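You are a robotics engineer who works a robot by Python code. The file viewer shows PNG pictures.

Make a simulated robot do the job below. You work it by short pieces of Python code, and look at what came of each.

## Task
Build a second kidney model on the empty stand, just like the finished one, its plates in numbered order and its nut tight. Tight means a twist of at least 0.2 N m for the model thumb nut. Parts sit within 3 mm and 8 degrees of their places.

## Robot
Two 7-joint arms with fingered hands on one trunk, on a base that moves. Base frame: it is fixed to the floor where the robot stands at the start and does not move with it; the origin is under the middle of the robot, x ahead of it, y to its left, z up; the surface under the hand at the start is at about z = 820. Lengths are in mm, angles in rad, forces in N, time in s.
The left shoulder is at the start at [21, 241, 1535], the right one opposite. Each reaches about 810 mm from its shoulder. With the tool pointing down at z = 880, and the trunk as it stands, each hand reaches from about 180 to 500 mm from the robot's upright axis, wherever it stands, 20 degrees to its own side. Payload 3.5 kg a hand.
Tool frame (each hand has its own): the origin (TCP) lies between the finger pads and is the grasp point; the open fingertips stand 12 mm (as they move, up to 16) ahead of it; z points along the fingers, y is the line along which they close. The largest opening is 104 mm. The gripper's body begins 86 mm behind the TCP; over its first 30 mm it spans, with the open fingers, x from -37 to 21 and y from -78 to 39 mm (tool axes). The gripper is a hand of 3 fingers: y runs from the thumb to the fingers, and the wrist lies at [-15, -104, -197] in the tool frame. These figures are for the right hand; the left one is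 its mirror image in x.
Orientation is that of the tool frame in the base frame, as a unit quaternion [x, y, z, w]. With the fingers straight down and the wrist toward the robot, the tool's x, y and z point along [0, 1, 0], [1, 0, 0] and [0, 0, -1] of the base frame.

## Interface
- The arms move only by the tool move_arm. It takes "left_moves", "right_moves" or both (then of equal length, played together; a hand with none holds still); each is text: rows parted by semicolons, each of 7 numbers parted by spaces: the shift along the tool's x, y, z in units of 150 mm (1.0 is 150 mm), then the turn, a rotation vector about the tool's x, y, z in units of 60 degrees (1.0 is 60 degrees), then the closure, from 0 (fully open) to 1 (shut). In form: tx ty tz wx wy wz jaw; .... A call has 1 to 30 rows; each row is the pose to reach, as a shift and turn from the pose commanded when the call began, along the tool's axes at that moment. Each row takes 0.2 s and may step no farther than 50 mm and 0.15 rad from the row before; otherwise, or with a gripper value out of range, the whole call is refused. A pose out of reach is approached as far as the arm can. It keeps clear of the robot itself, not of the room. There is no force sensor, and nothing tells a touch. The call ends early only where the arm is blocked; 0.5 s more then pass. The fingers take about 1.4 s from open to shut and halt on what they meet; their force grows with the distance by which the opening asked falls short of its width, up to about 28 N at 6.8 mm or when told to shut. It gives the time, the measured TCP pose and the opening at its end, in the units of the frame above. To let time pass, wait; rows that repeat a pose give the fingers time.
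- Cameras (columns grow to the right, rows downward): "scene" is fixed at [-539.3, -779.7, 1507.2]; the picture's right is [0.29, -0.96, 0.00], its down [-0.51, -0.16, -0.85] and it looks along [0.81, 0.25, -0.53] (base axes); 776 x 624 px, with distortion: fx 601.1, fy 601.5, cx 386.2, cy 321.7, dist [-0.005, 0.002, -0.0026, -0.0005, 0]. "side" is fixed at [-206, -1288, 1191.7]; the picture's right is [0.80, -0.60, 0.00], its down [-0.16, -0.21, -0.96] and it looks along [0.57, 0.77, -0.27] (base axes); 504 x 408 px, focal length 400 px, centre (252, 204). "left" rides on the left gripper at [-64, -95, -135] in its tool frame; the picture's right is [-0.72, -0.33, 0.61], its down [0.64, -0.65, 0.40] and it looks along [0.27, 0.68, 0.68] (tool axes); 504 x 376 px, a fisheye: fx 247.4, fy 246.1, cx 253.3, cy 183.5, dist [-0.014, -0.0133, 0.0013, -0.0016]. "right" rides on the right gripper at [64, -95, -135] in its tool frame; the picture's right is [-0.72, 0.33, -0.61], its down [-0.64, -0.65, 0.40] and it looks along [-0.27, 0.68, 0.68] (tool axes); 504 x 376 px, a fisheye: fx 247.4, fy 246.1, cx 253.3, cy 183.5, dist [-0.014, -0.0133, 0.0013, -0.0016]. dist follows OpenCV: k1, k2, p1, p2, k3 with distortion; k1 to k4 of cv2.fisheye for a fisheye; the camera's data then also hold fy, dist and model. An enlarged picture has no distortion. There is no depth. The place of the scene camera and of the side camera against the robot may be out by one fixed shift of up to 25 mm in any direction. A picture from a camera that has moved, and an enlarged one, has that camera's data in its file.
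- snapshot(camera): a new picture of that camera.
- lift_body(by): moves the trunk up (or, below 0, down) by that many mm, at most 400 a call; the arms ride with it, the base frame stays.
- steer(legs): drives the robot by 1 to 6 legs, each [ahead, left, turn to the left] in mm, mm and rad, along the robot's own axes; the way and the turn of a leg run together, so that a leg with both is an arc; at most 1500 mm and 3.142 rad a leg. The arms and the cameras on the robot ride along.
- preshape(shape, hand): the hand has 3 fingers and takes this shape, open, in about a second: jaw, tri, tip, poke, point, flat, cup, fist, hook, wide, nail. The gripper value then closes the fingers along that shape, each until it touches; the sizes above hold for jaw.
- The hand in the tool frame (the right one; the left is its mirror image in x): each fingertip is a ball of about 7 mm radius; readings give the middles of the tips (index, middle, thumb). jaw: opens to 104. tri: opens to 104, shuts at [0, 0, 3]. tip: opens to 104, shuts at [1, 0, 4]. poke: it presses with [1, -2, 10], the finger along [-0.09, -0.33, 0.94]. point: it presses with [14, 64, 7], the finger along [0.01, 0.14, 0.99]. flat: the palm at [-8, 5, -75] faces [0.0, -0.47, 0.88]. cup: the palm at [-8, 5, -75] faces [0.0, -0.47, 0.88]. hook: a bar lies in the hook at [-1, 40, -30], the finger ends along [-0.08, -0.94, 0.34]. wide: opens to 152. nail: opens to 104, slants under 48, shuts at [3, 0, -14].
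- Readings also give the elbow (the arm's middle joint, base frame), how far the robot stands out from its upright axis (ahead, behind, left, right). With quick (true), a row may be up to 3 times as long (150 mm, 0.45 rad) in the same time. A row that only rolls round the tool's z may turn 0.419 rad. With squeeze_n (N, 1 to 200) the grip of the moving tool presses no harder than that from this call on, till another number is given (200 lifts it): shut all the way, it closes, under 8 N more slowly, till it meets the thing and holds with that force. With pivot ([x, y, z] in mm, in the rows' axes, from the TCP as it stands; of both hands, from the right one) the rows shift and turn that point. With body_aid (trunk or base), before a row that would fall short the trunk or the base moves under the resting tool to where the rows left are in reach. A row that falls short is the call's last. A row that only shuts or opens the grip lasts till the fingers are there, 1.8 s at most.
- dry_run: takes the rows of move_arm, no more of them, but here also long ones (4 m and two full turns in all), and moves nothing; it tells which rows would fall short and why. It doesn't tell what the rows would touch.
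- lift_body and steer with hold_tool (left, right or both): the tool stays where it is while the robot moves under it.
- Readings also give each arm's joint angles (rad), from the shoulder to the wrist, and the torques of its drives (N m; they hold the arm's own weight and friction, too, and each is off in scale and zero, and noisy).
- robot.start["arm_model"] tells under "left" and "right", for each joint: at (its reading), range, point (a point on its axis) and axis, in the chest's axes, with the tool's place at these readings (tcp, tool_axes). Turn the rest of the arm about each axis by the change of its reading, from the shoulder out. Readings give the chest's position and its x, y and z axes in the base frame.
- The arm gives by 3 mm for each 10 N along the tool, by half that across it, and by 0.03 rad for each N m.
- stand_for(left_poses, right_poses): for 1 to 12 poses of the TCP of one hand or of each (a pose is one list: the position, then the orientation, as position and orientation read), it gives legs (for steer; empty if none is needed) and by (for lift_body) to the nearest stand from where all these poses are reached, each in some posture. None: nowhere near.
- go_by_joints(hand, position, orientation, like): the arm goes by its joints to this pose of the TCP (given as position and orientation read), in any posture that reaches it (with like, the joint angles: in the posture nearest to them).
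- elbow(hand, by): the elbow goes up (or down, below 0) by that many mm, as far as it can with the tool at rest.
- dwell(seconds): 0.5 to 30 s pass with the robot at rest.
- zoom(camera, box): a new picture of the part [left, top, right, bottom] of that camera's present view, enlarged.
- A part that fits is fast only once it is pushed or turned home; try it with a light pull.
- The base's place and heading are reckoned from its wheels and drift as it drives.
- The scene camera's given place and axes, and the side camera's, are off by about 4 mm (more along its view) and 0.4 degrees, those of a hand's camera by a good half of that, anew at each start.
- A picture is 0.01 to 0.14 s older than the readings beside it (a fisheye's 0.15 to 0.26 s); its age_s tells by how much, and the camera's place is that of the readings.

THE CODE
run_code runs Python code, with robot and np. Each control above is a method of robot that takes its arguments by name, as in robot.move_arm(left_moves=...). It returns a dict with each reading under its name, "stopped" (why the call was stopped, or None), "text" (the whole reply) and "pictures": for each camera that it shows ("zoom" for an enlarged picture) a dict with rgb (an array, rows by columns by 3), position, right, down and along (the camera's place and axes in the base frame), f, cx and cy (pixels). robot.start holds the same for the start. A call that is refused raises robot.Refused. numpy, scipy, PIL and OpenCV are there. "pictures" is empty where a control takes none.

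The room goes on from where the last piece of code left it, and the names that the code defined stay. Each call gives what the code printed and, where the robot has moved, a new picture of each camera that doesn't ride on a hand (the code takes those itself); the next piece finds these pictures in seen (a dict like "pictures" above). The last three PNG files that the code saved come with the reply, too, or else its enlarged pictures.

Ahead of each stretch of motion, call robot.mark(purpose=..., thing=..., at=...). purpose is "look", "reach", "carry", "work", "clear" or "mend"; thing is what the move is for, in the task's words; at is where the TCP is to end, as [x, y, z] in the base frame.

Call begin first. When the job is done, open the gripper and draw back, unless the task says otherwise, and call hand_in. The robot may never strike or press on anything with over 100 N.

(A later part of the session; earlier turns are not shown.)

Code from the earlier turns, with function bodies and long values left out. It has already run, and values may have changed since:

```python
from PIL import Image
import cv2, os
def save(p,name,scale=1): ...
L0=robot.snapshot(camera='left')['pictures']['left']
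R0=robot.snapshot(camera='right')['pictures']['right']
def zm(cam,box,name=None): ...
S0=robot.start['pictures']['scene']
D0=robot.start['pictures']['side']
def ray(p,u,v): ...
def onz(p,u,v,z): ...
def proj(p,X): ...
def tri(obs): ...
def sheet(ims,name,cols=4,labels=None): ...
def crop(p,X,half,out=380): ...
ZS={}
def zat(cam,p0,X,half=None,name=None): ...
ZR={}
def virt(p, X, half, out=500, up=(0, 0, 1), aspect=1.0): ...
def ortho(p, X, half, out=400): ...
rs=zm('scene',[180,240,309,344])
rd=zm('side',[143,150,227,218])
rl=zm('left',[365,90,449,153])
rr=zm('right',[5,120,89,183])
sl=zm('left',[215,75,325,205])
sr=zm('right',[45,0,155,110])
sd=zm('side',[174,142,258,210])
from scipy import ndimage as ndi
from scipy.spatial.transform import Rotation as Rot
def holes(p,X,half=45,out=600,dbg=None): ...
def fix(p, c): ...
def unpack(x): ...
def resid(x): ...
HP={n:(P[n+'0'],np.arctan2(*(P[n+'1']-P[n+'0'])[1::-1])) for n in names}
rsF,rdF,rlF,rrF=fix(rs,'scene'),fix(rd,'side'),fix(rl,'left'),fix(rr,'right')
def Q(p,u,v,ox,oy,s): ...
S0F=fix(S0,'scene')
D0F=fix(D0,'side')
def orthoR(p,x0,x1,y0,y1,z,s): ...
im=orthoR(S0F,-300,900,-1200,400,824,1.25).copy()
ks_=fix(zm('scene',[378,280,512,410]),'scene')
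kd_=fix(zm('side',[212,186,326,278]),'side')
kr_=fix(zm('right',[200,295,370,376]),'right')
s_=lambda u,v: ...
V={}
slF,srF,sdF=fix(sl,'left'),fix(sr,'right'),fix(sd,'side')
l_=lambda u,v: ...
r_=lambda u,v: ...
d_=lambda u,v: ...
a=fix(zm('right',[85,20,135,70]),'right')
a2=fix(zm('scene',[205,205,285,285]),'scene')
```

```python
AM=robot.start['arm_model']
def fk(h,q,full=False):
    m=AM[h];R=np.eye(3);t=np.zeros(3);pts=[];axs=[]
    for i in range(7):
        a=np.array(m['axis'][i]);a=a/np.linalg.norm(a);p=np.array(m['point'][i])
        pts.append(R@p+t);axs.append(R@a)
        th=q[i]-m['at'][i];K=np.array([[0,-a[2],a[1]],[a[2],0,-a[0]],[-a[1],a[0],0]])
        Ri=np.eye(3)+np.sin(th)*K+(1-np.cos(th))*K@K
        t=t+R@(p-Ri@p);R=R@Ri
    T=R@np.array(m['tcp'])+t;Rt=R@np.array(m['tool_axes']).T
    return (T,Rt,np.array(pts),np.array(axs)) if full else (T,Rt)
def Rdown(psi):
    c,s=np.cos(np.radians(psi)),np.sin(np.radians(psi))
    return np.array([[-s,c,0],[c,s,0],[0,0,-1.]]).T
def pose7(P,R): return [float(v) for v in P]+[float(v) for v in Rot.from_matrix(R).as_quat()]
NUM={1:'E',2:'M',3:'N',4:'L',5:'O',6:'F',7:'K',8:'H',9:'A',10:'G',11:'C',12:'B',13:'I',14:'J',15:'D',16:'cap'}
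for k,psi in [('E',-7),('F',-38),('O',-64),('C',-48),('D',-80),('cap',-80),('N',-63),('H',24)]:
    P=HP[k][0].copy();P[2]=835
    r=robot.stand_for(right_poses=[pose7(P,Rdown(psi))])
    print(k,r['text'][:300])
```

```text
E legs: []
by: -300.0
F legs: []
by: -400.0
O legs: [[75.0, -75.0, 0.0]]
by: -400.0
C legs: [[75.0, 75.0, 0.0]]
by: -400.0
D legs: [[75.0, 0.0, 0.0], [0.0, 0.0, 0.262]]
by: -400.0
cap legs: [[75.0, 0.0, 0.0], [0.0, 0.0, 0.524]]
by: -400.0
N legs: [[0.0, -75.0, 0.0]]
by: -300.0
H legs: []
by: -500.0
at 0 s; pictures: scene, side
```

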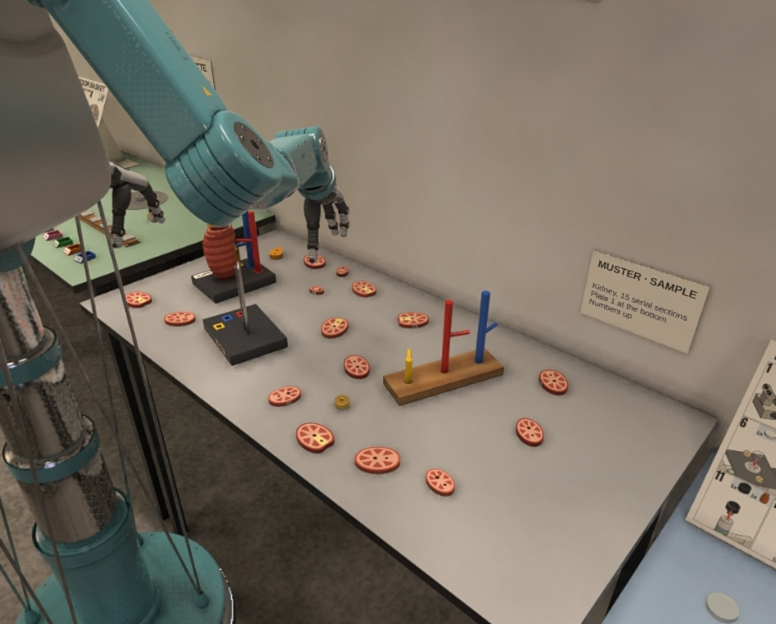

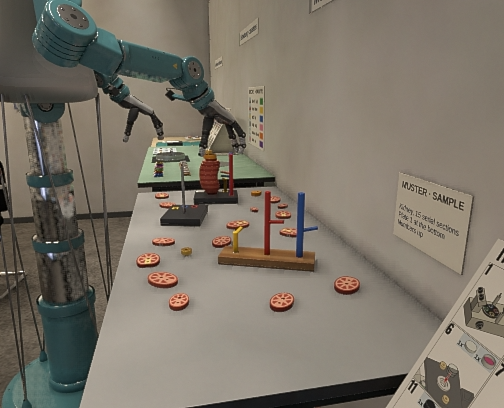

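```python
np.set_printoptions(precision=3,suppress=True,linewidth=150)
for h in ['right','left']:
    T,Rt,pts,axs=fk(h,np.zeros(7),True);print(h,T,'\n',Rt,'\n',np.c_[pts,axs])
np.set_printoptions(precision=1,suppress=True,linewidth=150)
im=D0['rgb'].copy();im=cv2.resize(im,None,fx=2,fy=2,interpolation=cv2.INTER_CUBIC)
for z in [300,600,823,1165,1300]:
    for r,col in [(150,(0,255,0)),(200,(255,255,0))]:
        a=np.linspace(0,2*np.pi,60);q=proj(D0F,np.c_[r*np.cos(a),r*np.sin(a),np.full(60,z)])*2
        cv2.polylines(im,[q.astype(np.int32)],True,col,1)
Image.fromarray(im).save('a.png')
im=S0['rgb'].copy();im=cv2.resize(im,None,fx=1.5,fy=1.5,interpolation=cv2.INTER_CUBIC)
for z in [200,823,1165,1300]:
    for r,col in [(150,(0,255,0)),(200,(255,255,0))]:
        a=np.linspace(0,2*np.pi,60);q=proj(S0F,np.c_[r*np.cos(a),r*np.sin(a),np.full(60,z)])*1.5
        cv2.polylines(im,[q.astype(np.int32)],True,col,1)
Image.fromarray(im).save('b.png')
r=robot.dry_run(right_moves="0 0 0.2 0 0 0 0; 0 0 0.2 0 0 -1 0; 0 0 0.2 0 0 -2 0; 0 0 0.2 0 0 -3 0");print(r)
```

```text
right [ -15.241 -225.373 -800.409] 
 [[ 0.     0.799 -0.602]
 [ 1.    -0.     0.   ]
 [ 0.    -0.602 -0.799]] 
 [[  20.    -173.5      0.       0.      -1.       0.   ]
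 [  20.    -240.5      0.      -1.       0.      -0.   ]
 [  20.031 -240.466  -90.501    0.       0.      -1.   ]
 [  48.778 -240.517 -301.633   -0.      -1.      -0.   ]
 [  20.108 -240.517 -390.63    -0.      -0.      -1.   ]
 [  20.081 -240.544 -579.943    0.      -1.      -0.   ]
 [  20.078 -240.536 -635.044   -0.       0.      -1.   ]]
left [ -15.324  225.488 -800.422] 
 [[ 0.     0.799 -0.602]
 [ 1.     0.     0.   ]
 [ 0.    -0.602 -0.799]] 
 [[  20.     173.5      0.       0.      -1.       0.   ]
 [  20.     240.5      0.       1.       0.       0.   ]
 [  19.972  240.542  -90.506   -0.      -0.       1.   ]
 [  48.721  240.595 -301.597    0.      -1.      -0.   ]
 [  19.988  240.595 -390.749    0.      -0.       1.   ]
 [  20.009  240.595 -580.002    0.      -1.      -0.   ]
 [  20.009  240.591 -634.962   -0.      -0.       1.   ]]
{'stopped': None, 'text': 'every row is in reach\nright fingertips at the last pose, as now bent (base frame): [[300.0, -391.0, 1019.0], [299.0, -374.0, 1018.0], [417.0, -385.0, 1020.0]]', 'every row is in reach': '', 'right fingertips at the last pose, as now bent (base frame)': [[300.0, -391.0, 1019.0], [299.0, -374.0, 1018.0], [417.0, -385.0, 1020.0]], 'pictures': {}}
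at 0 s; pictures: scene, side, a.png, b.png
```

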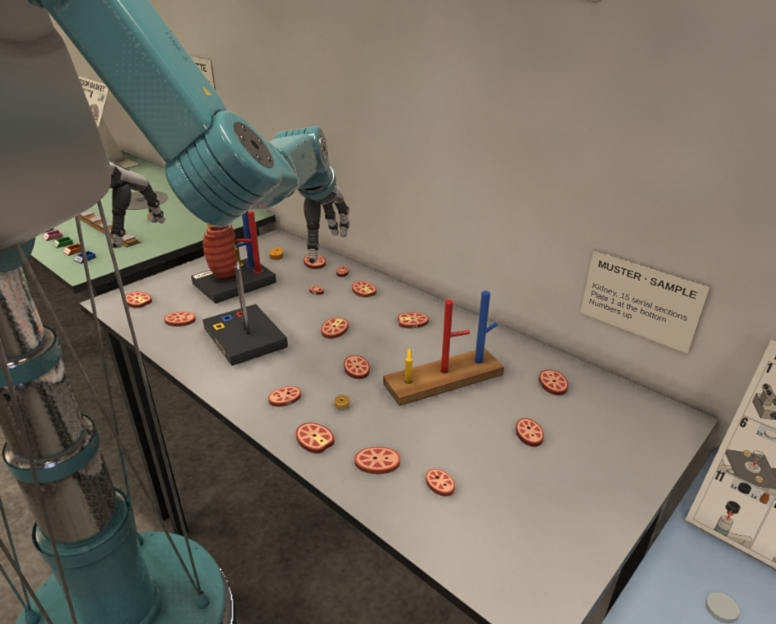

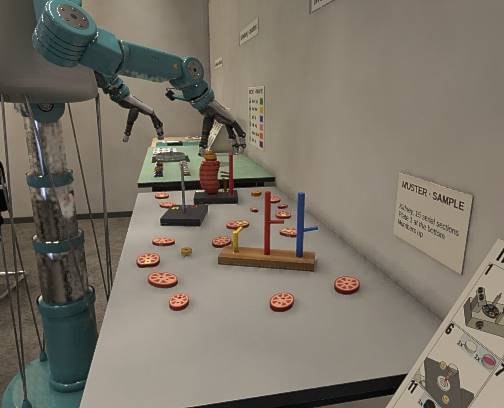

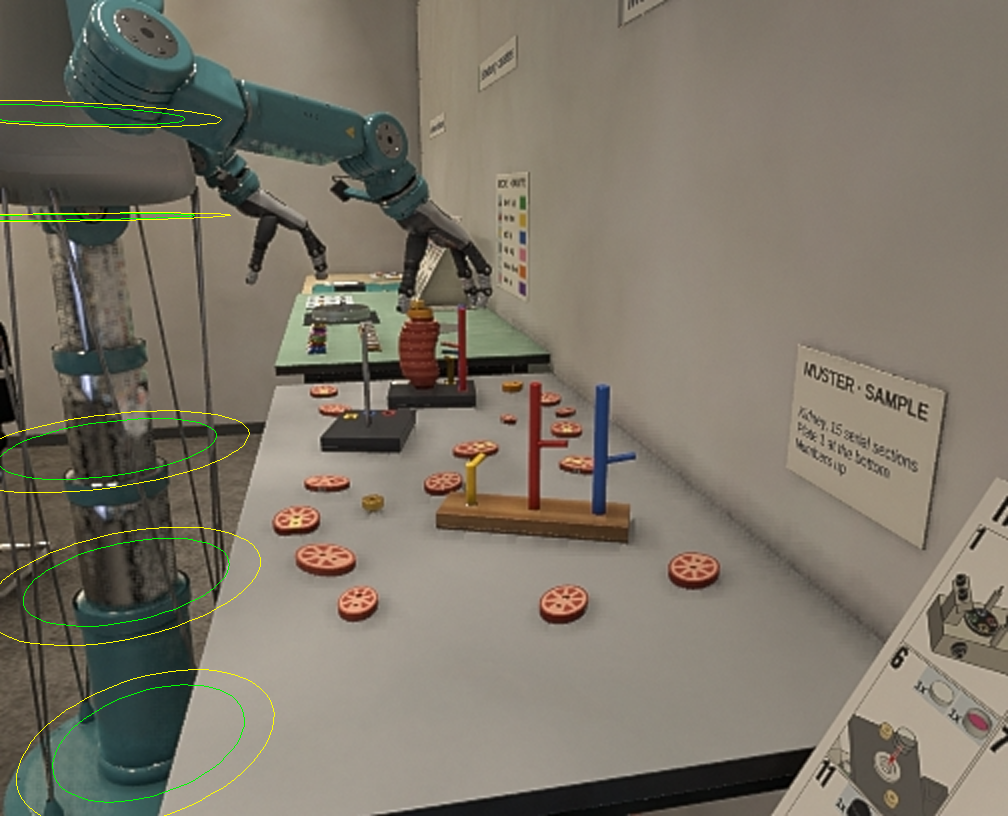

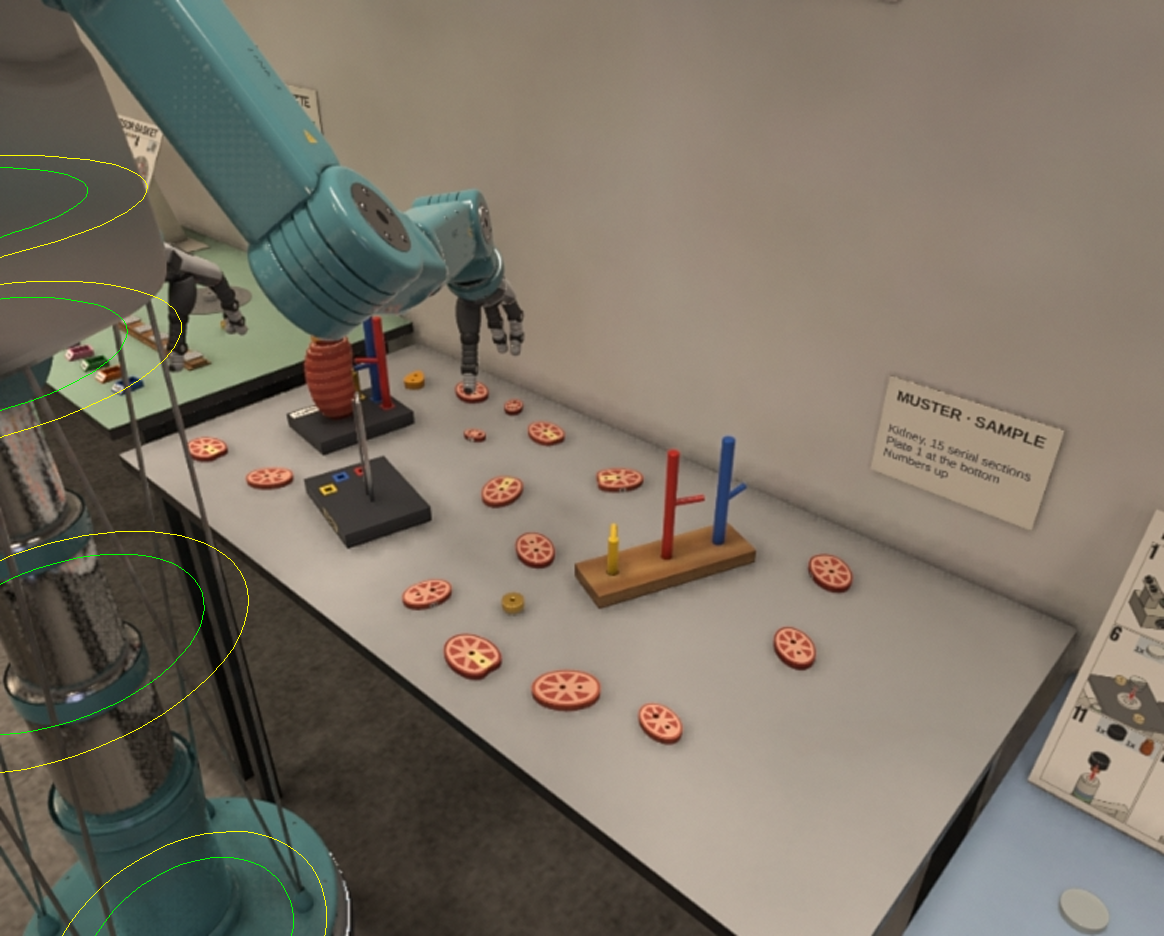

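```python
SG={'right':-1,'left':1}
LIM=np.array(AM['right']['range'])
Z0={h:fk(h,np.zeros(7),True) for h in SG}
WT={h:Z0[h][1].T@(Z0[h][2][5]-Z0[h][0]) for h in SG}
e0=np.array([28.75,0,-301.6]);w0=np.array([-28.7,0,-278.3])
def Ry(a): c,s=np.cos(a),np.sin(a);return np.array([[c,0,s],[0,1,0],[-s,0,c]])
def Rz(a): c,s=np.cos(a),np.sin(a);return np.array([[c,-s,0],[s,c,0],[0,0,1.]])
qq=np.linspace(0.2,2.52,300);dd=np.array([np.linalg.norm(e0+Ry(-q)@w0) for q in qq])
SW=np.radians(np.arange(-30,171,5.))
def ik(h,P,R,sw=SW):
    # P,R in chest frame. swivel 0 = elbow down, + = outward. returns q (n,7), elbow (n,3), wrist, margin
    S=np.array([20,240.5*SG[h],0]);W=P+R@WT[h];v=W-S;d=np.linalg.norm(v)
    if d>dd[0] or d<dd[-1]: return None
    q4=np.interp(-d,-dd,qq);v0=e0+Ry(-q4)@w0;u0=v0/np.linalg.norm(v0);u=v/d
    n0=e0-u0*(e0@u0);n0/=np.linalg.norm(n0)
    dn=np.array([0,0,-1.]);n1=dn-u*(dn@u);n1/=np.linalg.norm(n1);n2=np.cross(u,n1)*SG[h]
    N=np.cos(sw)[:,None]*n1+np.sin(sw)[:,None]*n2
    F1=np.stack([np.tile(u,(len(sw),1)),N,np.cross(u,N)],2);F0=np.stack([u0,n0,np.cross(u0,n0)],1)
    Rs=F1@F0.T
    # Rs=Ry(a)Rx(b)Rz(c)
    b=np.arcsin(np.clip(-Rs[:,1,2],-1,1));a=np.arctan2(Rs[:,0,2],Rs[:,2,2]);c=np.arctan2(Rs[:,1,0],Rs[:,1,1])
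    Rw=(Rs@Ry(-q4)).transpose(0,2,1)@(R@Z0[h][1].T)
    # Rw=Rz(a)Ry(b)Rz(c), b>0 (q6<0)
    b2=np.arccos(np.clip(Rw[:,2,2],-1,1));a2=np.arctan2(Rw[:,1,2],Rw[:,0,2]);c2=np.arctan2(Rw[:,2,1],-Rw[:,2,0])
    q=np.stack([-a,b*SG[h],c*SG[h],np.full(len(sw),q4),a2*SG[h],-b2,c2],1)
    mg=np.minimum(q-LIM[:,0],LIM[:,1]-q).min(1)
    return q,S+Rs@e0,W,mg,d
for h in SG:
    T,Rt=fk(h,AM[h]['at']);o=ik(h,T,Rt,np.radians(np.arange(-30,170,0.5)));i=np.argmin(np.abs(o[0]-AM[h]['at']).sum(1));print(h,np.round(o[0][i]*100),np.round(np.array(AM[h]['at'])*100),-30+i*.5,WT[h])
NW=np.array([0.904,-0.427,0]);LW=np.array([0.427,0.904,0])
POSTS={'rod':(322.5,-217.9,1008,4),'guide':(333.9,-203.9,991,3),'sample':(517.5,-47.7,1009,36),'sred':(576,-106,996,8),'sblue':(593,-79,996,9),
 'red':(328.5,-622.2,992,8),'blue':(379,-677.4,992,9),'yel':(277.4,-567.2,900,10),'bbr':(408,-695,915,6),'rbr':(341,-654,932,6)}
def handsph(h,gap=70):
    m=-SG[h];g=gap/2+7
    s=[((0,-g,2),8),((0,-g-3,-30),11),((0,-g*0.5-25,-60),15),((0,-52,-90),22),((6,g,3),8),((-11,g,3),8),((8,g+4,-30),11),((-14,g+4,-30),11),((8,g*0.5+12,-60),12),((-16,g*.5+12,-60),12),((-6,12,-92),24),((-8,-25,-108),30),((-12,-55,-130),36),((-15,-78,-162),45),((64,-95,-135),26),((35,-95,-150),25)]
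    return np.array([[m*p[0],p[1],p[2]] for p,r in s]),np.array([r for p,r in s])
def clear(C,r,skip=()):
    # min clearance of spheres C(...,n,3) to posts and wall
    best=792-C@NW-r
    for k,(x,y,z,rr) in POSTS.items():
        if k in skip: continue
        d=np.sqrt(np.maximum(np.hypot(C[...,0]-x,C[...,1]-y)-rr,0)**2+np.maximum(C[...,2]-z,0)**2)-r
        best=np.minimum(best,d)
    return best.min(-1)
def armeval(h,st,P,R):
    # st=(x,y,heading deg,chest z)
    Rb=Rz(np.radians(st[2]));o=np.array([st[0],st[1],st[3]])
    s=ik(h,Rb.T@(P-o),Rb.T@R)
    if s is None: return None
    q,E,W,mg,d=s;S=np.array([20,240.5*SG[h],0])
    C=np.stack([S+(E-S)*0.5,S+(E-S)*0.75,E,E+(W-E)*.3,E+(W-E)*.55,E+(W-E)*.8,np.tile(W,(len(E),1))],1);r=np.array([55,58,72,58,45,45,48])
    rad=np.interp(C[...,2],[-450,-350,-250,0,100],[150,185,180,150,100])
    self_=(np.hypot(C[...,0],C[...,1])-rad-r).min(1)
    cl=clear(C@Rb.T+o,r)
    return dict(q=q,E=E@Rb.T+o,mg=mg,d=d,self=self_,cl=cl)
def score(h,st,P,R):
    a=armeval(h,st,P,R)
    if a is None: return -1,None
    s=np.minimum(np.minimum(a['mg']*100,a['cl']*0.6),np.minimum(a['self']+15,577-a['d']))
    i=np.argmax(s);return s[i],np.degrees(SW[i])
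wrap=lambda a:(a+180)%360-180
ROD=np.array([322.5,-217.9,1007.8]);PHI=50.8
for n,k in NUM.items():
    P,ph=HP[k];ph=np.degrees(ph);C=P+np.array([np.cos(np.radians(ph)),np.sin(np.radians(ph)),0])*5;C[2]=835
    out=[]
    for off in (-90,0,90,180):
        c,r=handsph('right');R=Rdown(ph+off);out.append('%4d->%4d cl %3d'%(wrap(ph+off),wrap(PHI+off),clear(C+c@R.T,r)))
    print(n,k,' | '.join(out))
```

```text
right [-29.  72.  -5. 182.  50. -81. -28.] [-29.  72.  -6. 182.  50. -81.  29.] 61.0 [ -15.2 -104.5 -197.3]
left [  15.    5. -119.  176.  -44. -152.  118.] [  15.    5. -119.  176.  -44. -152.  118.] 12.0 [  15.1 -104.4 -197.3]
1 E   -7-> -39 cl  87 |   82->  50 cl  86 |  172-> 140 cl  34 |  -97->-129 cl  31
2 M  143-> -39 cl 148 | -126->  50 cl 101 |  -36-> 140 cl 184 |   53->-129 cl 160
3 N  116-> -39 cl 132 | -153->  50 cl  56 |  -63-> 140 cl  68 |   26->-129 cl 116
4 L -162-> -39 cl  78 |  -72->  50 cl 152 |   17-> 140 cl 119 |  107->-129 cl 136
5 O  -64-> -39 cl  -3 |   25->  50 cl  48 |  115-> 140 cl -16 | -154->-129 cl -36
6 F  142-> -39 cl -32 | -127->  50 cl -16 |  -37-> 140 cl  34 |   52->-129 cl  49
7 K  153-> -39 cl 102 | -116->  50 cl 157 |  -26-> 140 cl 136 |   63->-129 cl 159
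8 H   23-> -39 cl  68 |  113->  50 cl   6 | -156-> 140 cl -16 |  -66->-129 cl  69
9 A  159-> -39 cl  17 | -110->  50 cl 120 |  -20-> 140 cl 100 |   69->-129 cl  72
10 G  -92-> -39 cl  68 |   -2->  50 cl  48 |   87-> 140 cl 121 |  177->-129 cl 110
11 C  132-> -39 cl -47 | -137->  50 cl -45 |  -47-> 140 cl  19 |   42->-129 cl  34
12 B -161-> -39 cl  -7 |  -71->  50 cl  95 |   18-> 140 cl  68 |  108->-129 cl  31
13 I  -52-> -39 cl  61 |   37->  50 cl  51 |  127-> 140 cl  19 | -142->-129 cl  56
14 J   46-> -39 cl 137 |  136->  50 cl  97 | -133-> 140 cl  72 |  -43->-129 cl 132
15 D  100-> -39 cl -41 | -169->  50 cl -78 |  -79-> 140 cl  17 |   10->-129 cl   5
16 cap  100-> -39 cl  12 | -169->  50 cl -25 |  -79-> 140 cl  52 |   10->-129 cl -18
at 0 s; pictures: none, as the robot has not moved
```

```python
import inspect,time
src=inspect.getsource(ik) if False else None
_ik=ik
def ik(h,P,R,sw=SW):
    o=_ik(h,P,R,sw)
    if o is None: return None
    q=o[0];q[:,6]*=SG[h]
    return (q,)+o[1:]
def cen(k,z=835):
    P,ph=HP[k];C=P+np.array([np.cos(ph),np.sin(ph),0])*6;C[2]=z;return C
RC=ROD+6*np.array([np.cos(np.radians(PHI)),np.sin(np.radians(PHI)),0])
hs,hr=handsph('right')
t0=time.time()
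items={'E':[(-7,-39)],'M':[(-37,141),(143,-39)],'N':[(-63,141),(117,-39)],'L':[(17,141),(-73,51)],'O':[(-64,-39),(-49,-24),(26,51)],'F':[(-38,141),(-53,126)],'K':[(-26,141)],'H':[(24,-39),(9,-54)],'A':[(-21,141)],'G':[(-93,-39),(-78,-24),(87,141),(-3,51)],'C':[(-48,141)],'B':[(19,141),(-71,51)],'I':[(-52,-39)],'J':[(46,-39)],'D':[(-80,141),(-65,156)],'cap':[(-80,141),(-65,156)]}
RES={}
for b0 in range(-400,251,50):
  for hd in range(-45,76,15):
    for z in (1200,1250,1300,1350):
        p=20*NW+b0*LW;st=(p[0],p[1],hd,z);plc={}
        row={}
        for k,opts in items.items():
            best=-1
            for a,b in opts:
                if b not in plc: plc[b]=min(score('right',st,np.r_[RC[:2],zz],Rdown(b))[0] for zz in (1030,975))
                if plc[b]<=best: continue
                best=max(best,min(plc[b],score('right',st,cen(k),Rdown(a))[0]))
            row[k]=best
        RES[(b0,hd,z)]=row
print(time.time()-t0)
order=[NUM[i] for i in range(1,17)]
def bestfor(ks,n=4):
    L=sorted(RES,key=lambda s:-min(RES[s][k] for k in ks))[:n]
    return [(s,round(min(RES[s][k] for k in ks))) for s in L]
for i in range(16):
    j=i+1
    while j<=16 and bestfor(order[i:j],1)[0][1]>=8: j+=1
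    print(i+1,'to',j-1,bestfor(order[i:max(j-1,i+1)]))
```

```text
16.685035705566406
1 to 6 [((-150, 15, 1200), 19), ((-150, 15, 1250), 19), ((-150, 15, 1300), 19), ((-100, 0, 1200), 19)]
2 to 6 [((-150, 15, 1200), 19), ((-150, 15, 1250), 19), ((-150, 15, 1300), 19), ((-100, 0, 1200), 19)]
3 to 6 [((-150, 15, 1200), 19), ((-150, 15, 1250), 19), ((-150, 15, 1300), 19), ((-100, 0, 1200), 19)]
4 to 6 [((-150, 15, 1200), 19), ((-150, 15, 1250), 19), ((-150, 15, 1300), 19), ((-100, 0, 1200), 19)]
5 to 6 [((-350, 45, 1250), 34), ((-300, 30, 1200), 34), ((-350, 45, 1200), 33), ((-200, 15, 1200), 31)]
6 to 10 [((50, -15, 1200), 12), ((50, -15, 1250), 7), ((0, 0, 1300), 7), ((0, 0, 1350), 6)]
7 to 10 [((50, -15, 1200), 12), ((50, -15, 1250), 7), ((0, 0, 1300), 7), ((0, 0, 1350), 6)]
8 to 10 [((50, -15, 1200), 12), ((50, -15, 1250), 7), ((0, 0, 1300), 7), ((0, 0, 1350), 6)]
9 to 10 [((50, 15, 1350), 37), ((0, 15, 1300), 36), ((0, 15, 1350), 34), ((0, 15, 1250), 33)]
10 to 10 [((-300, 45, 1350), 67), ((-400, 60, 1350), 67), ((-250, 30, 1350), 66), ((-150, 15, 1300), 64)]
11 to 10 [((-200, 75, 1200), 4), ((-200, 75, 1250), 4), ((-200, 75, 1300), 4), ((-200, 75, 1350), 4)]
12 to 14 [((-50, -15, 1350), 39), ((0, -30, 1300), 39), ((250, -45, 1200), 38), ((0, -30, 1250), 37)]
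13 to 14 [((50, -45, 1300), 50), ((50, -45, 1350), 49), ((50, -45, 1200), 47), ((50, -45, 1250), 47)]
14 to 14 [((50, -45, 1350), 56), ((50, -45, 1300), 50), ((100, -45, 1350), 49), ((50, -45, 1200), 47)]
15 to 16 [((0, 30, 1200), 16), ((150, 15, 1300), 15), ((100, 30, 1350), 15), ((200, 15, 1350), 12)]
16 to 16 [((0, 30, 1200), 16), ((150, 15, 1300), 15), ((100, 30, 1350), 15), ((200, 15, 1350), 12)]
at 0 s; pictures: none, as the robot has not moved
```

```python
def stance(a0,b0,hd,z): p=a0*NW+b0*LW;return (p[0],p[1],hd,z)
YS=np.arange(-150,241,15)
def table(h,st,ks):
    c,r=handsph(h)
    print('stance',np.round(st),h);print('      '+''.join('%4d'%y for y in YS))
    def line(n,Ps,skip=()):
        o=''
        for y in YS:
            s=min(min(score(h,st,P,Rdown(y))[0],clear(P+c@Rdown(y).T,r,skip)) for P in Ps)
            o+='%4d'%s if s>0 else '   .'
        print('%-6s'%n+o)
    line('rod',[np.r_[RC[:2],zz] for zz in (1030,975)],('rod','guide'))
    for k in ks: line(k,[cen(k)])
table('right',stance(20,-150,15,1275),order[:8])
table('right',stance(20,0,15,1300),order[5:])
table('right',stance(20,50,30,1300),order[8:])
table('left',stance(20,-100,-45,1300),['A','B','C','D','cap'])
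table('left',stance(20,0,-75,1300),['A','B','C','D','cap'])
```

```text
stance [ -46. -144.   15. 1275.] right
      -150-135-120-105 -90 -75 -60 -45 -30 -15   0  15  30  45  60  75  90 105 120 135 150 165 180 195 210 225 240
rod     41  37  29  18   6   .   0  14  17   8   1   .   .   3  10  20  31  42  53  63  66  56  52  47  41  37  29
E        .   .   .   .   .   .  12  25  51  52  59  70  70  53  32   8   .   .   .   .   .   .   .   .   .   .   .
M       27  18  33  32  28  29  31  31  24  29  36  44  40  35  31  27  23  21  18  15  11  10  24  35  27  18  33
N       22  27  28  37  45  55  70  71  73  78  70  46  22   1   .   .   .   .   .   .   .   .  19  26  22  27  28
L        4   7  17  13  11  11   8  12  12  10  16  22  29  37  33  30  26  23  20  17  24  25  17  15   4   7  17
O        .   .   0   0   0   6   .   .  25  24   2   .   .   .   .   .   .   .   .   .   .   .   .   .   .   .   0
F        .   .   .   .   .   .  16  35  35  33  33  37  34  14   .   .   .   .   .   .   .   .   .   .   .   .   .
K       19  15  11   7   5   3   2   .   .   .   2   6  14  19  28  31  28  28  27  28  29  31  27  24  19  15  11
H        .   .  13  38  58  66  67  64  63  57  44  36  34  33  32   8   .   .   .   .   .   .   .   .   .   .  13
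stance [  18.   -9.   15. 1300.] right
      -150-135-120-105 -90 -75 -60 -45 -30 -15   0  15  30  45  60  75  90 105 120 135 150 165 180 195 210 225 240
rod     37  32  25  17   8   .   .   .   .   .   .   .   .   .   .   2  11  20  28  34  38  41  42  40  37  32  25
F        .   .   .   .  22  45  39  35  35  33  33  37  43  20   .   .   .   .   .   .   .   .   .   .   .   .   .
K       12  22  25  18  12   6   5   5   6  10  15  21  29  36  32  26  22  20  19  15  16  17  28   9  12  22  25
H        .   2  23  49  72  74  67  64  63  58  44  36  34  17   .   .   .   .   .   .   .   .   .   .   .   2  23
A        .   .   .   .   .   3  14  23  30  39  45  51  53  49  52  36  21  10   5   8  16   .   .   .   .   .   .
G        .   2  12  23  31  20  16  22  34  37  52  65  74  76  72  70  76  66  54  47  44  36  22   9   .   2  12
C        .   .   .   .   .   .   .   .   5  10   5   9   .   .   .   .   .   .   .   .   .   .   .   .   .   .   .
B        .   .  24  19   8   0   7  16  25  18  22  35  39  29  19  15  20  32  23   7   .   .   .   .   .   .  24
I       12  10  20  30  43  41  39  39  42  47  50  56  55  40  26  15  12  17  25  21  37  30  19  10  12  10  20
J       28  27  24  20  16  14  14  15   8  10  12  17  24  31  38  37  34  33  32  33  52  49  45  37  28  27  24
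D        .   .   .   .   .   .   2   5   5   3   3   7   7   .   .   .   .   .   .   .   .   .   .   .   .   .   .
cap      .   .   .   .   .   .   .   .   .   .   .   .   .   .   .   .   .   .   .   .   .   .   .   .   .   .   .
stance [  39.   37.   30. 1300.] right
      -150-135-120-105 -90 -75 -60 -45 -30 -15   0  15  30  45  60  75  90 105 120 135 150 165 180 195 210 225 240
rod      3   .   .   .   .   .   .   .   .   .   .   .   .   .   .   .   1   6  10  13  14  14  12   8   3   .   .
A       50  51  37  24  11   1   1  11  22  32  39  44  49  48  45  35  21  10   5   8  19  16  27  43  50  51  37
G        0   8  17  30  31  20  16  22  34  37  50  52  59  62  55  54  51  50  50  56  44  30  18   7   0   8  17
C        .   .   .   .   1  12   6   3   9  10   5  21  27  29   9   .   .   .   .   .   .   .   .   .   .   .   .
B        .   .  24  44  38  29  21  10   6   5  14  22  21  23  20  15  20  32  23   7   .   .   .   .   .   .  24
I       16  20  26  38  40  34  29  28  28  31  36  42  49  40  26  15  12  17  25  21  20   9   .   5  16  20  26
J        7  14  18  11   5   .   .   .   .   .   .   5  10  17  24  26  24  20  16  15  11  11   6   0   7  14  18
D        .   .   .   .  19  15   9   5   5   3   3   7  13  21   3   .   .   .   .   .   .   .   .   .   .   .   .
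cap      .   .   .   .   .   .  19   4   .   .   .   .   .   .   8   .   .   .   .   .   .   .   .   .   .   .   .
stance [ -25.  -99.  -45. 1300.] left
      -150-135-120-105 -90 -75 -60 -45 -30 -15   0  15  30  45  60  75  90 105 120 135 150 165 180 195 210 225 240
rod     49  39  28  17   8   1   .   .   .   5  14  12   .   .  10  22  32  40  44  48  53  61  68  59  49  39  28
A       64  49  47  50  51  54  48  42  36  30  26  24  25  28  31  15  17  20  11   5   7  17  32  48  64  49  47
B        2  17  33  48  42  35  29  24  21  21  22  25  30  17  18  20  15  19   8   .   .   .   .   .   2  17  33
C        .   .   .   .   .   .   .   5   3   8  13   1   .   .   .   .   .   .   .   .   .   .   .   .   .   .   .
D        .   .   .   .   .   .   .   .   .   .   .   .   .   .   .   .   .   .   .   .   .   .   .   .   .   .   .
cap      .   .   .   .   .   .   1   .   .   .   .   .   .   4   .   .   .   .   .   .   .   .   .   .   .   .   .
stance [  18.   -9.  -75. 1300.] left
      -150-135-120-105 -90 -75 -60 -45 -30 -15   0  15  30  45  60  75  90 105 120 135 150 165 180 195 210 225 240
rod     16   6   .   .   .   .   .   .   .   .   .   2  16  28  36  38  41  45  52  52  48  42  35  26  16   6   .
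A       25  29  28  21  15  10   3   .   .   .   .   0   8  14  16  19  17  20  11   5   7  17  20  21  25  29  28
B        2  17  31  26  22  16  15  13  12  13  14  17  20  24  29  20  15  19   8   .   .   .   .   .   2  17  31
C        .   .   .   7  13   5  13   6   3   8  19  24  32  21   .   .   .   .   .   .   .   .   .   .   .   .   .
D        .   .   .   1  19  11   5   3   4   4   6  11  18   3   .   .   .   .   .   .   .   .   .   .   .   .   .
cap      .   .   .  16  39  35   6   .   .   .   .   .   .  11  26  10   .   .   .   .   .   .   .   .   .   .   .
at 0 s; pictures: none, as the robot has not moved
```

```python
def orthoF(p,O,ph,half=45,out=450):
    # top view in the part's frame: picture right = hole direction, up = label side
    s=2*half/out;uu,vv=np.meshgrid(np.arange(out),np.arange(out))
    a=(uu-out/2)*s;b=-(vv-out/2)*s;c,sn=np.cos(ph),np.sin(ph)
    P=np.stack([O[0]+a*c-b*sn,O[1]+a*sn+b*c,np.full(a.shape,O[2])],-1)
    q=proj(p,P.reshape(-1,3)).reshape(out,out,2).astype(np.float32)
    return cv2.remap(p['rgb'],q[...,0],q[...,1],cv2.INTER_CUBIC)
TPL={};OUT={};ims=[];lb=[]
for n,k in NUM.items():
    p=fix(ZR[k],'right') if k in('C','D','E','F','G','I','J','cap') else fix(ZS[k],'scene')
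    im=orthoF(p,HP[k][0],HP[k][1]);TPL[k]=im
    g=cv2.GaussianBlur(im.astype(float),(0,0),1);R,G,B=g[...,0],g[...,1],g[...,2]
    if k!='cap':
        m=(G/R>0.56)&(R-B>45)
        m=ndi.binary_fill_holes(ndi.binary_closing(m,iterations=3));m=ndi.binary_opening(m,iterations=6);l,nn=ndi.label(m);m=l==l[225,270]
    else:
        ref=R[225,270];m=(R>0.88*ref)&(R-B>90);m=ndi.binary_opening(ndi.binary_fill_holes(m),iterations=4)
    yy,xx=np.nonzero(m);a=(xx-225)*.2;b=-(yy-225)*.2
    print(n,k,'x %.1f %.1f  y %.1f %.1f  widest at x=%.1f'%(a.min(),a.max(),b.min(),b.max(),np.mean([a[b>b.max()-.7].mean(),a[b<b.min()+.7].mean()])))
    OUT[k]=m
    v=im.copy()
    for t in range(-40,41,10):
        cv2.line(v,(225+t*5,0),(225+t*5,450),(0,200,255),1);cv2.line(v,(0,225+t*5),(450,225+t*5),(0,200,255),1)
    v=cv2.addWeighted(v,.4,im,.6,0)
    ims.append(cv2.resize(v,(360,360),interpolation=cv2.INTER_AREA));lb.append('%d %s'%(n,k))
sheet(ims,'a.png',4,lb)
```

```text
1 E x -7.4 26.8  y -12.2 11.4  widest at x=9.0
2 M x -16.6 30.6  y -16.4 18.2  widest at x=6.8
3 N x -22.0 32.8  y -19.2 19.2  widest at x=5.5
4 L x -29.0 36.2  y -23.0 23.2  widest at x=4.2
5 O x -28.6 32.4  y -22.0 22.0  widest at x=3.3
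6 F x -31.0 30.0  y -23.0 24.0  widest at x=0.3
7 K x -33.0 28.6  y -24.0 24.0  widest at x=1.5
8 H x -32.6 27.6  y -23.8 23.8  widest at x=1.4
9 A x -32.2 28.0  y -24.4 23.4  widest at x=-0.9
10 G x -32.8 31.6  y -24.4 24.2  widest at x=2.2
11 C x -31.4 34.4  y -23.8 23.8  widest at x=3.1
12 B x -26.0 33.2  y -21.0 21.2  widest at x=3.6
code16:15: RuntimeWarning: invalid value encountered in divide
  m=(G/R>0.56)&(R-B>45)
13 I x -25.8 36.4  y -21.8 21.8  widest at x=5.6
14 J x -23.0 37.2  y -21.6 21.0  widest at x=7.5
15 D x -12.0 28.2  y -15.0 14.8  widest at x=7.9
16 cap x -18.8 28.4  y -16.6 16.6  widest at x=12.5
at 0 s; pictures: a.png
```

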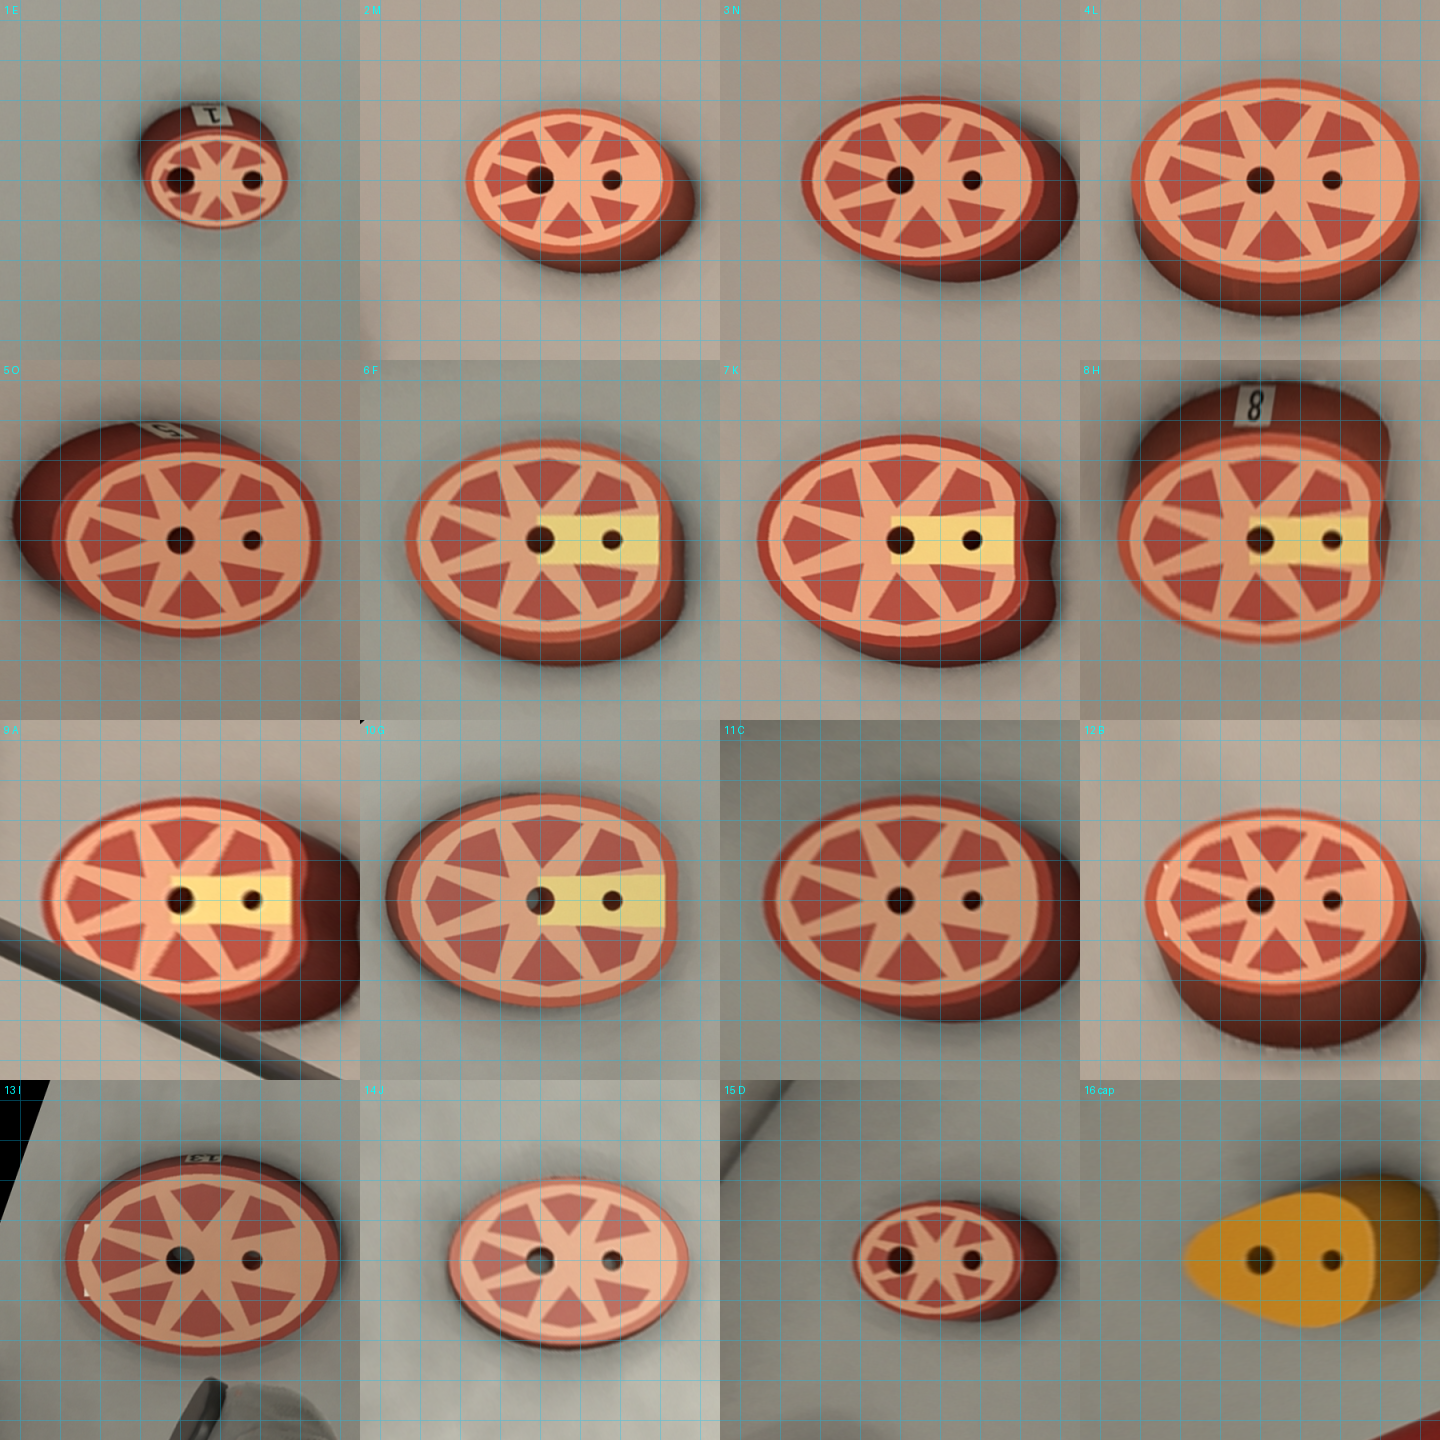

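```python
NUM={1:'E',2:'M',3:'N',4:'B',5:'O',6:'F',7:'A',8:'H',9:'K',10:'G',11:'C',12:'L',13:'I',14:'J',15:'D',16:'cap'}
order=[NUM[i] for i in range(1,17)]
# centre along hole axis, half length, half width
DIM={'E':(9,18,12.3),'M':(7.3,26,18),'N':(5.4,30.3,21.3),'B':(3.8,32.7,23.3),'O':(2.8,33.6,24.5),'F':(1.5,33,25.4),'A':(1.2,33,26),'H':(1.2,33,26.3),'K':(1.3,34,26.5),'G':(2,35,26.7),'C':(2.8,36.3,26.3),'L':(4,36,25.5),'I':(5.5,34.5,24),'J':(7.2,30,21),'D':(9,21,14.8),'cap':(11,24,16.8)}
def cen(k,z=835):
    P,ph=HP[k];C=P+np.array([np.cos(ph),np.sin(ph),0])*DIM[k][0];C[2]=z;return C
OFFS=[-105,-90,-75,75,90,105,0,180]
HC={}
for h in SG:
    c,r=handsph(h)
    for k in order:
        for off in OFFS:
            R=Rdown(np.degrees(HP[k][1])+off);HC[h,k,off]=clear(cen(k)+c@R.T,r)
t0=time.time();RES={}
for a0 in (10,40):
 for b0 in range(-250,151,50):
  for hd in range(-30,61,15):
    st=stance(a0,b0,hd,0);plc={};pk={}
    for h in SG:
        for off in OFFS:
            plc[h,off]={z:min(score(h,st[:3]+(z,),np.r_[RC[:2],zz],Rdown(PHI+off))[0] for zz in (1030,975)) for z in (1250,1330,1410)}
            for k in order:
                pk[h,k,off]={z:(min(HC[h,k,off],score(h,st[:3]+(z,),cen(k),Rdown(np.degrees(HP[k][1])+off))[0]) if HC[h,k,off]>0 and max(plc[h,off].values())>0 else -1) for z in (1250,1330,1410)}
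    RES[a0,b0,hd]=(plc,pk)
print(time.time()-t0)
def opts(s,k,z=None,hands=SG):
    plc,pk=RES[s];o=[]
    for h in hands:
        for off in OFFS:
            v=min(max(plc[h,off].values()),max(pk[h,k,off].values())) if z is None else min(plc[h,off][z],pk[h,k,off][z])
            o.append((round(v),h[0],off))
    return sorted(o,reverse=True)
for z in (None,1250,1330):
    print('z',z)
    for rng in [(0,10),(0,16),(10,16),(6,16)]:
        L=sorted(RES,key=lambda s:-min(opts(s,k,z)[0][0] for k in order[rng[0]:rng[1]]))[:3]
        for s in L: print(rng,s,' '.join('%s:%d%s%d'%((k,)+opts(s,k,z)[0]) for k in order[rng[0]:rng[1]]))
```

```text
52.04582142829895
z None
(0, 10) (40, -250, 15) E:44r-75 M:42r0 N:68r90 B:30r105 O:37r0 F:26r105 A:35l180 H:33r-75 K:44r-75 G:62r75
(0, 10) (40, -200, 15) E:35r-75 M:35r180 N:69r105 B:36r90 O:12r0 F:34r105 A:29l180 H:35r180 K:35r180 G:64r75
(0, 10) (40, -200, 30) E:20r-75 M:43r180 N:55r105 B:47r90 O:11r0 F:36r75 A:41r180 H:49r180 K:22r180 G:69r105
(0, 16) (10, -250, -30) E:30l-105 M:20r0 N:-1r180 B:45l90 O:-1r180 F:-1r180 A:53l105 H:-1r180 K:24l-75 G:30l-105 C:-1r180 L:20r0 I:30l-105 J:33l75 D:-1r180 cap:-1r180
(0, 16) (10, -250, -15) E:5l-105 M:36r0 N:8r0 B:38l105 O:-1r180 F:-1r180 A:42l180 H:-1r180 K:32r0 G:47r0 C:-1r180 L:52r0 I:48r0 J:52r0 D:-1r180 cap:-1r180
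(0, 16) (10, -250, 0) E:-1r180 M:60r75 N:52r75 B:35l0 O:8r-105 F:-1r180 A:42l180 H:28r-90 K:41r-75 G:47r0 C:-1r180 L:63r0 I:48r0 J:76r0 D:-1r180 cap:-1r180
(10, 16) (10, -50, 45) C:21r180 L:30r90 I:24r105 J:32r105 D:21r90 cap:20r105
(10, 16) (10, 150, 15) C:20r180 L:26r0 I:26r0 J:36r105 D:21r90 cap:20r105
(10, 16) (40, 100, 15) C:20r180 L:38r75 I:26r105 J:36r105 D:21r90 cap:19r105
(6, 16) (10, -50, 45) A:32r105 H:21r180 K:21r180 G:32r105 C:21r180 L:30r90 I:24r105 J:32r105 D:21r90 cap:20r105
(6, 16) (10, 150, 15) A:26r0 H:22r180 K:47r105 G:50r105 C:20r180 L:26r0 I:26r0 J:36r105 D:21r90 cap:20r105
(6, 16) (40, 100, 15) A:25r75 H:20r180 K:37r105 G:40r105 C:20r180 L:38r75 I:26r105 J:36r105 D:21r90 cap:19r105
z 1250
(0, 10) (40, -250, 15) E:44r-75 M:28r-75 N:51r105 B:29r105 O:29r0 F:26r105 A:35l180 H:32r-75 K:23r-75 G:54r90
(0, 10) (40, -200, 15) E:29r-75 M:31r180 N:61r105 B:35r90 O:12r0 F:34r105 A:29l180 H:32r180 K:20r-90 G:57r105
(0, 10) (10, -200, 15) E:32r-75 M:26r180 N:65r90 B:39r90 O:8r-105 F:32r105 A:13l180 H:31r-75 K:28r-90 G:58r90
(0, 16) (10, -250, -30) E:7l-105 M:14r0 N:-1r180 B:30l105 O:-1r180 F:-1r180 A:42l180 H:-1r180 K:10r0 G:7l0 C:-1r180 L:20r0 I:20r0 J:28l105 D:-1r180 cap:-1r180
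(0, 16) (10, -250, -15) E:5l-105 M:20r-75 N:8r0 B:31l105 O:-1r180 F:-1r180 A:42l180 H:-1r180 K:32r0 G:47r0 C:-1r180 L:20r-75 I:48r0 J:52r0 D:-1r180 cap:-1r180
(0, 16) (10, -250, 0) E:-1r105 M:40r-75 N:52r75 B:35l0 O:8r-105 F:-1r105 A:42l180 H:28r-90 K:40r-75 G:47r0 C:-1r105 L:38r-75 I:48r0 J:63r0 D:-1r105 cap:-1r105
(10, 16) (10, 150, 15) C:7r75 L:11r75 I:18r75 J:18r75 D:14r90 cap:11r90
(10, 16) (40, 100, 15) C:7r105 L:18r105 I:18r105 J:16r75 D:18r90 cap:18r105
(10, 16) (40, 150, 15) C:7r105 L:12r75 I:12r75 J:10r90 D:12r75 cap:10r90
(6, 16) (10, 100, 15) A:24r90 H:5r180 K:24r75 G:28r75 C:7r105 L:28r75 I:23r75 J:17r75 D:21r90 cap:6r105
(6, 16) (10, 0, 30) A:19r105 H:5r180 K:5r180 G:19r105 C:7r105 L:19r105 I:19r105 J:12r75 D:17r90 cap:0r105
(6, 16) (10, -250, -30) A:42l180 H:-1r180 K:10r0 G:7l0 C:-1r180 L:20r0 I:20r0 J:28l105 D:-1r180 cap:-1r180
z 1330
(0, 10) (10, -250, 60) E:8r-105 M:22r180 N:34r105 B:35r105 O:8r-105 F:34r105 A:39r180 H:39r180 K:8r-105 G:40r105
(0, 10) (40, -200, 15) E:35r-75 M:35r180 N:65r90 B:36r90 O:8r-105 F:16r105 A:23l180 H:35r180 K:35r180 G:64r75
(0, 10) (40, -200, 45) E:12r-105 M:29r180 N:37r105 B:33r105 O:8r-105 F:34r105 A:42r180 H:42r180 K:12r-105 G:42r180
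(0, 16) (10, -250, -30) E:15l-105 M:18r0 N:-1r180 B:42l90 O:-1r180 F:-1r180 A:44l105 H:-1r180 K:8l0 G:10l-90 C:-1r180 L:18r0 I:18r0 J:29l75 D:-1r180 cap:-1r180
(0, 16) (10, -250, -15) E:-1r180 M:19r-75 N:-1r180 B:38l105 O:-1r180 F:-1r180 A:42l180 H:-1r180 K:25r0 G:19r0 C:-1r180 L:46r0 I:48r0 J:50r0 D:-1r180 cap:-1r180
(0, 16) (10, -250, 0) E:-1r180 M:40r-75 N:42r75 B:34l0 O:5r-105 F:-1r180 A:42l180 H:6r-105 K:40r-75 G:47r0 C:-1r180 L:40r-75 I:48r0 J:69r0 D:-1r180 cap:-1r180
(10, 16) (10, 0, 45) C:7r105 L:11r75 I:13r90 J:13r90 D:13r90 cap:12r105
(10, 16) (40, 50, 30) C:7r105 L:9r75 I:11r105 J:11r105 D:11r105 cap:11r105
(10, 16) (10, 150, 30) C:5r75 L:12r0 I:12r0 J:9r0 D:5r75 cap:4r90
(6, 16) (10, -250, -30) A:44l105 H:-1r180 K:8l0 G:10l-90 C:-1r180 L:18r0 I:18r0 J:29l75 D:-1r180 cap:-1r180
(6, 16) (10, -250, -15) A:42l180 H:-1r180 K:25r0 G:19r0 C:-1r180 L:46r0 I:48r0 J:50r0 D:-1r180 cap:-1r180
(6, 16) (10, -250, 0) A:42l180 H:6r-105 K:40r-75 G:47r0 C:-1r180 L:40r-75 I:48r0 J:69r0 D:-1r180 cap:-1r180
at 0 s; pictures: none, as the robot has not moved
```

```python
ST=robot.start
def tool(r,h='right'): return np.array(r[h+'_position'],float),Rot.from_quat(r[h+'_orientation']).as_matrix()
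def tips(r,h='right'):
    P,R=tool(r,h);return P+np.array(r[h+'_fingertips'])@R.T
BASE={'scene':S0F,'side':D0F}
def look(cam,X,half=None):
    if cam in BASE: p0=BASE[cam]
    else: p0=fix(robot.snapshot(camera=cam)['pictures'][cam],cam)
    p=zat(cam,p0,X,half)
    return None if p is None else fix(p,cam)
def draw(v,X,r,col=(0,255,0)):
    u=proj(v,X);d=np.linalg.norm(np.array(X)-v['position'])
    cv2.circle(v['rgb'],(int(round(u[0]*16)),int(round(u[1]*16))),int(v['f']*r/d*16),col,1,cv2.LINE_AA,4)
T=tips(ST);ims=[]
for cam in ['scene','side','right']:
    for X in [T[2],(T[0]+T[1])/2]:
        v=virt(look(cam,X),X-[0,0,-5],28,out=480)
        for t in T: draw(v,t,7)
        ims.append(v['rgb'])
sheet([ims[i] for i in (0,2,4,1,3,5)],'a.png',3)
```

```text
at 0 s; pictures: a.png
```

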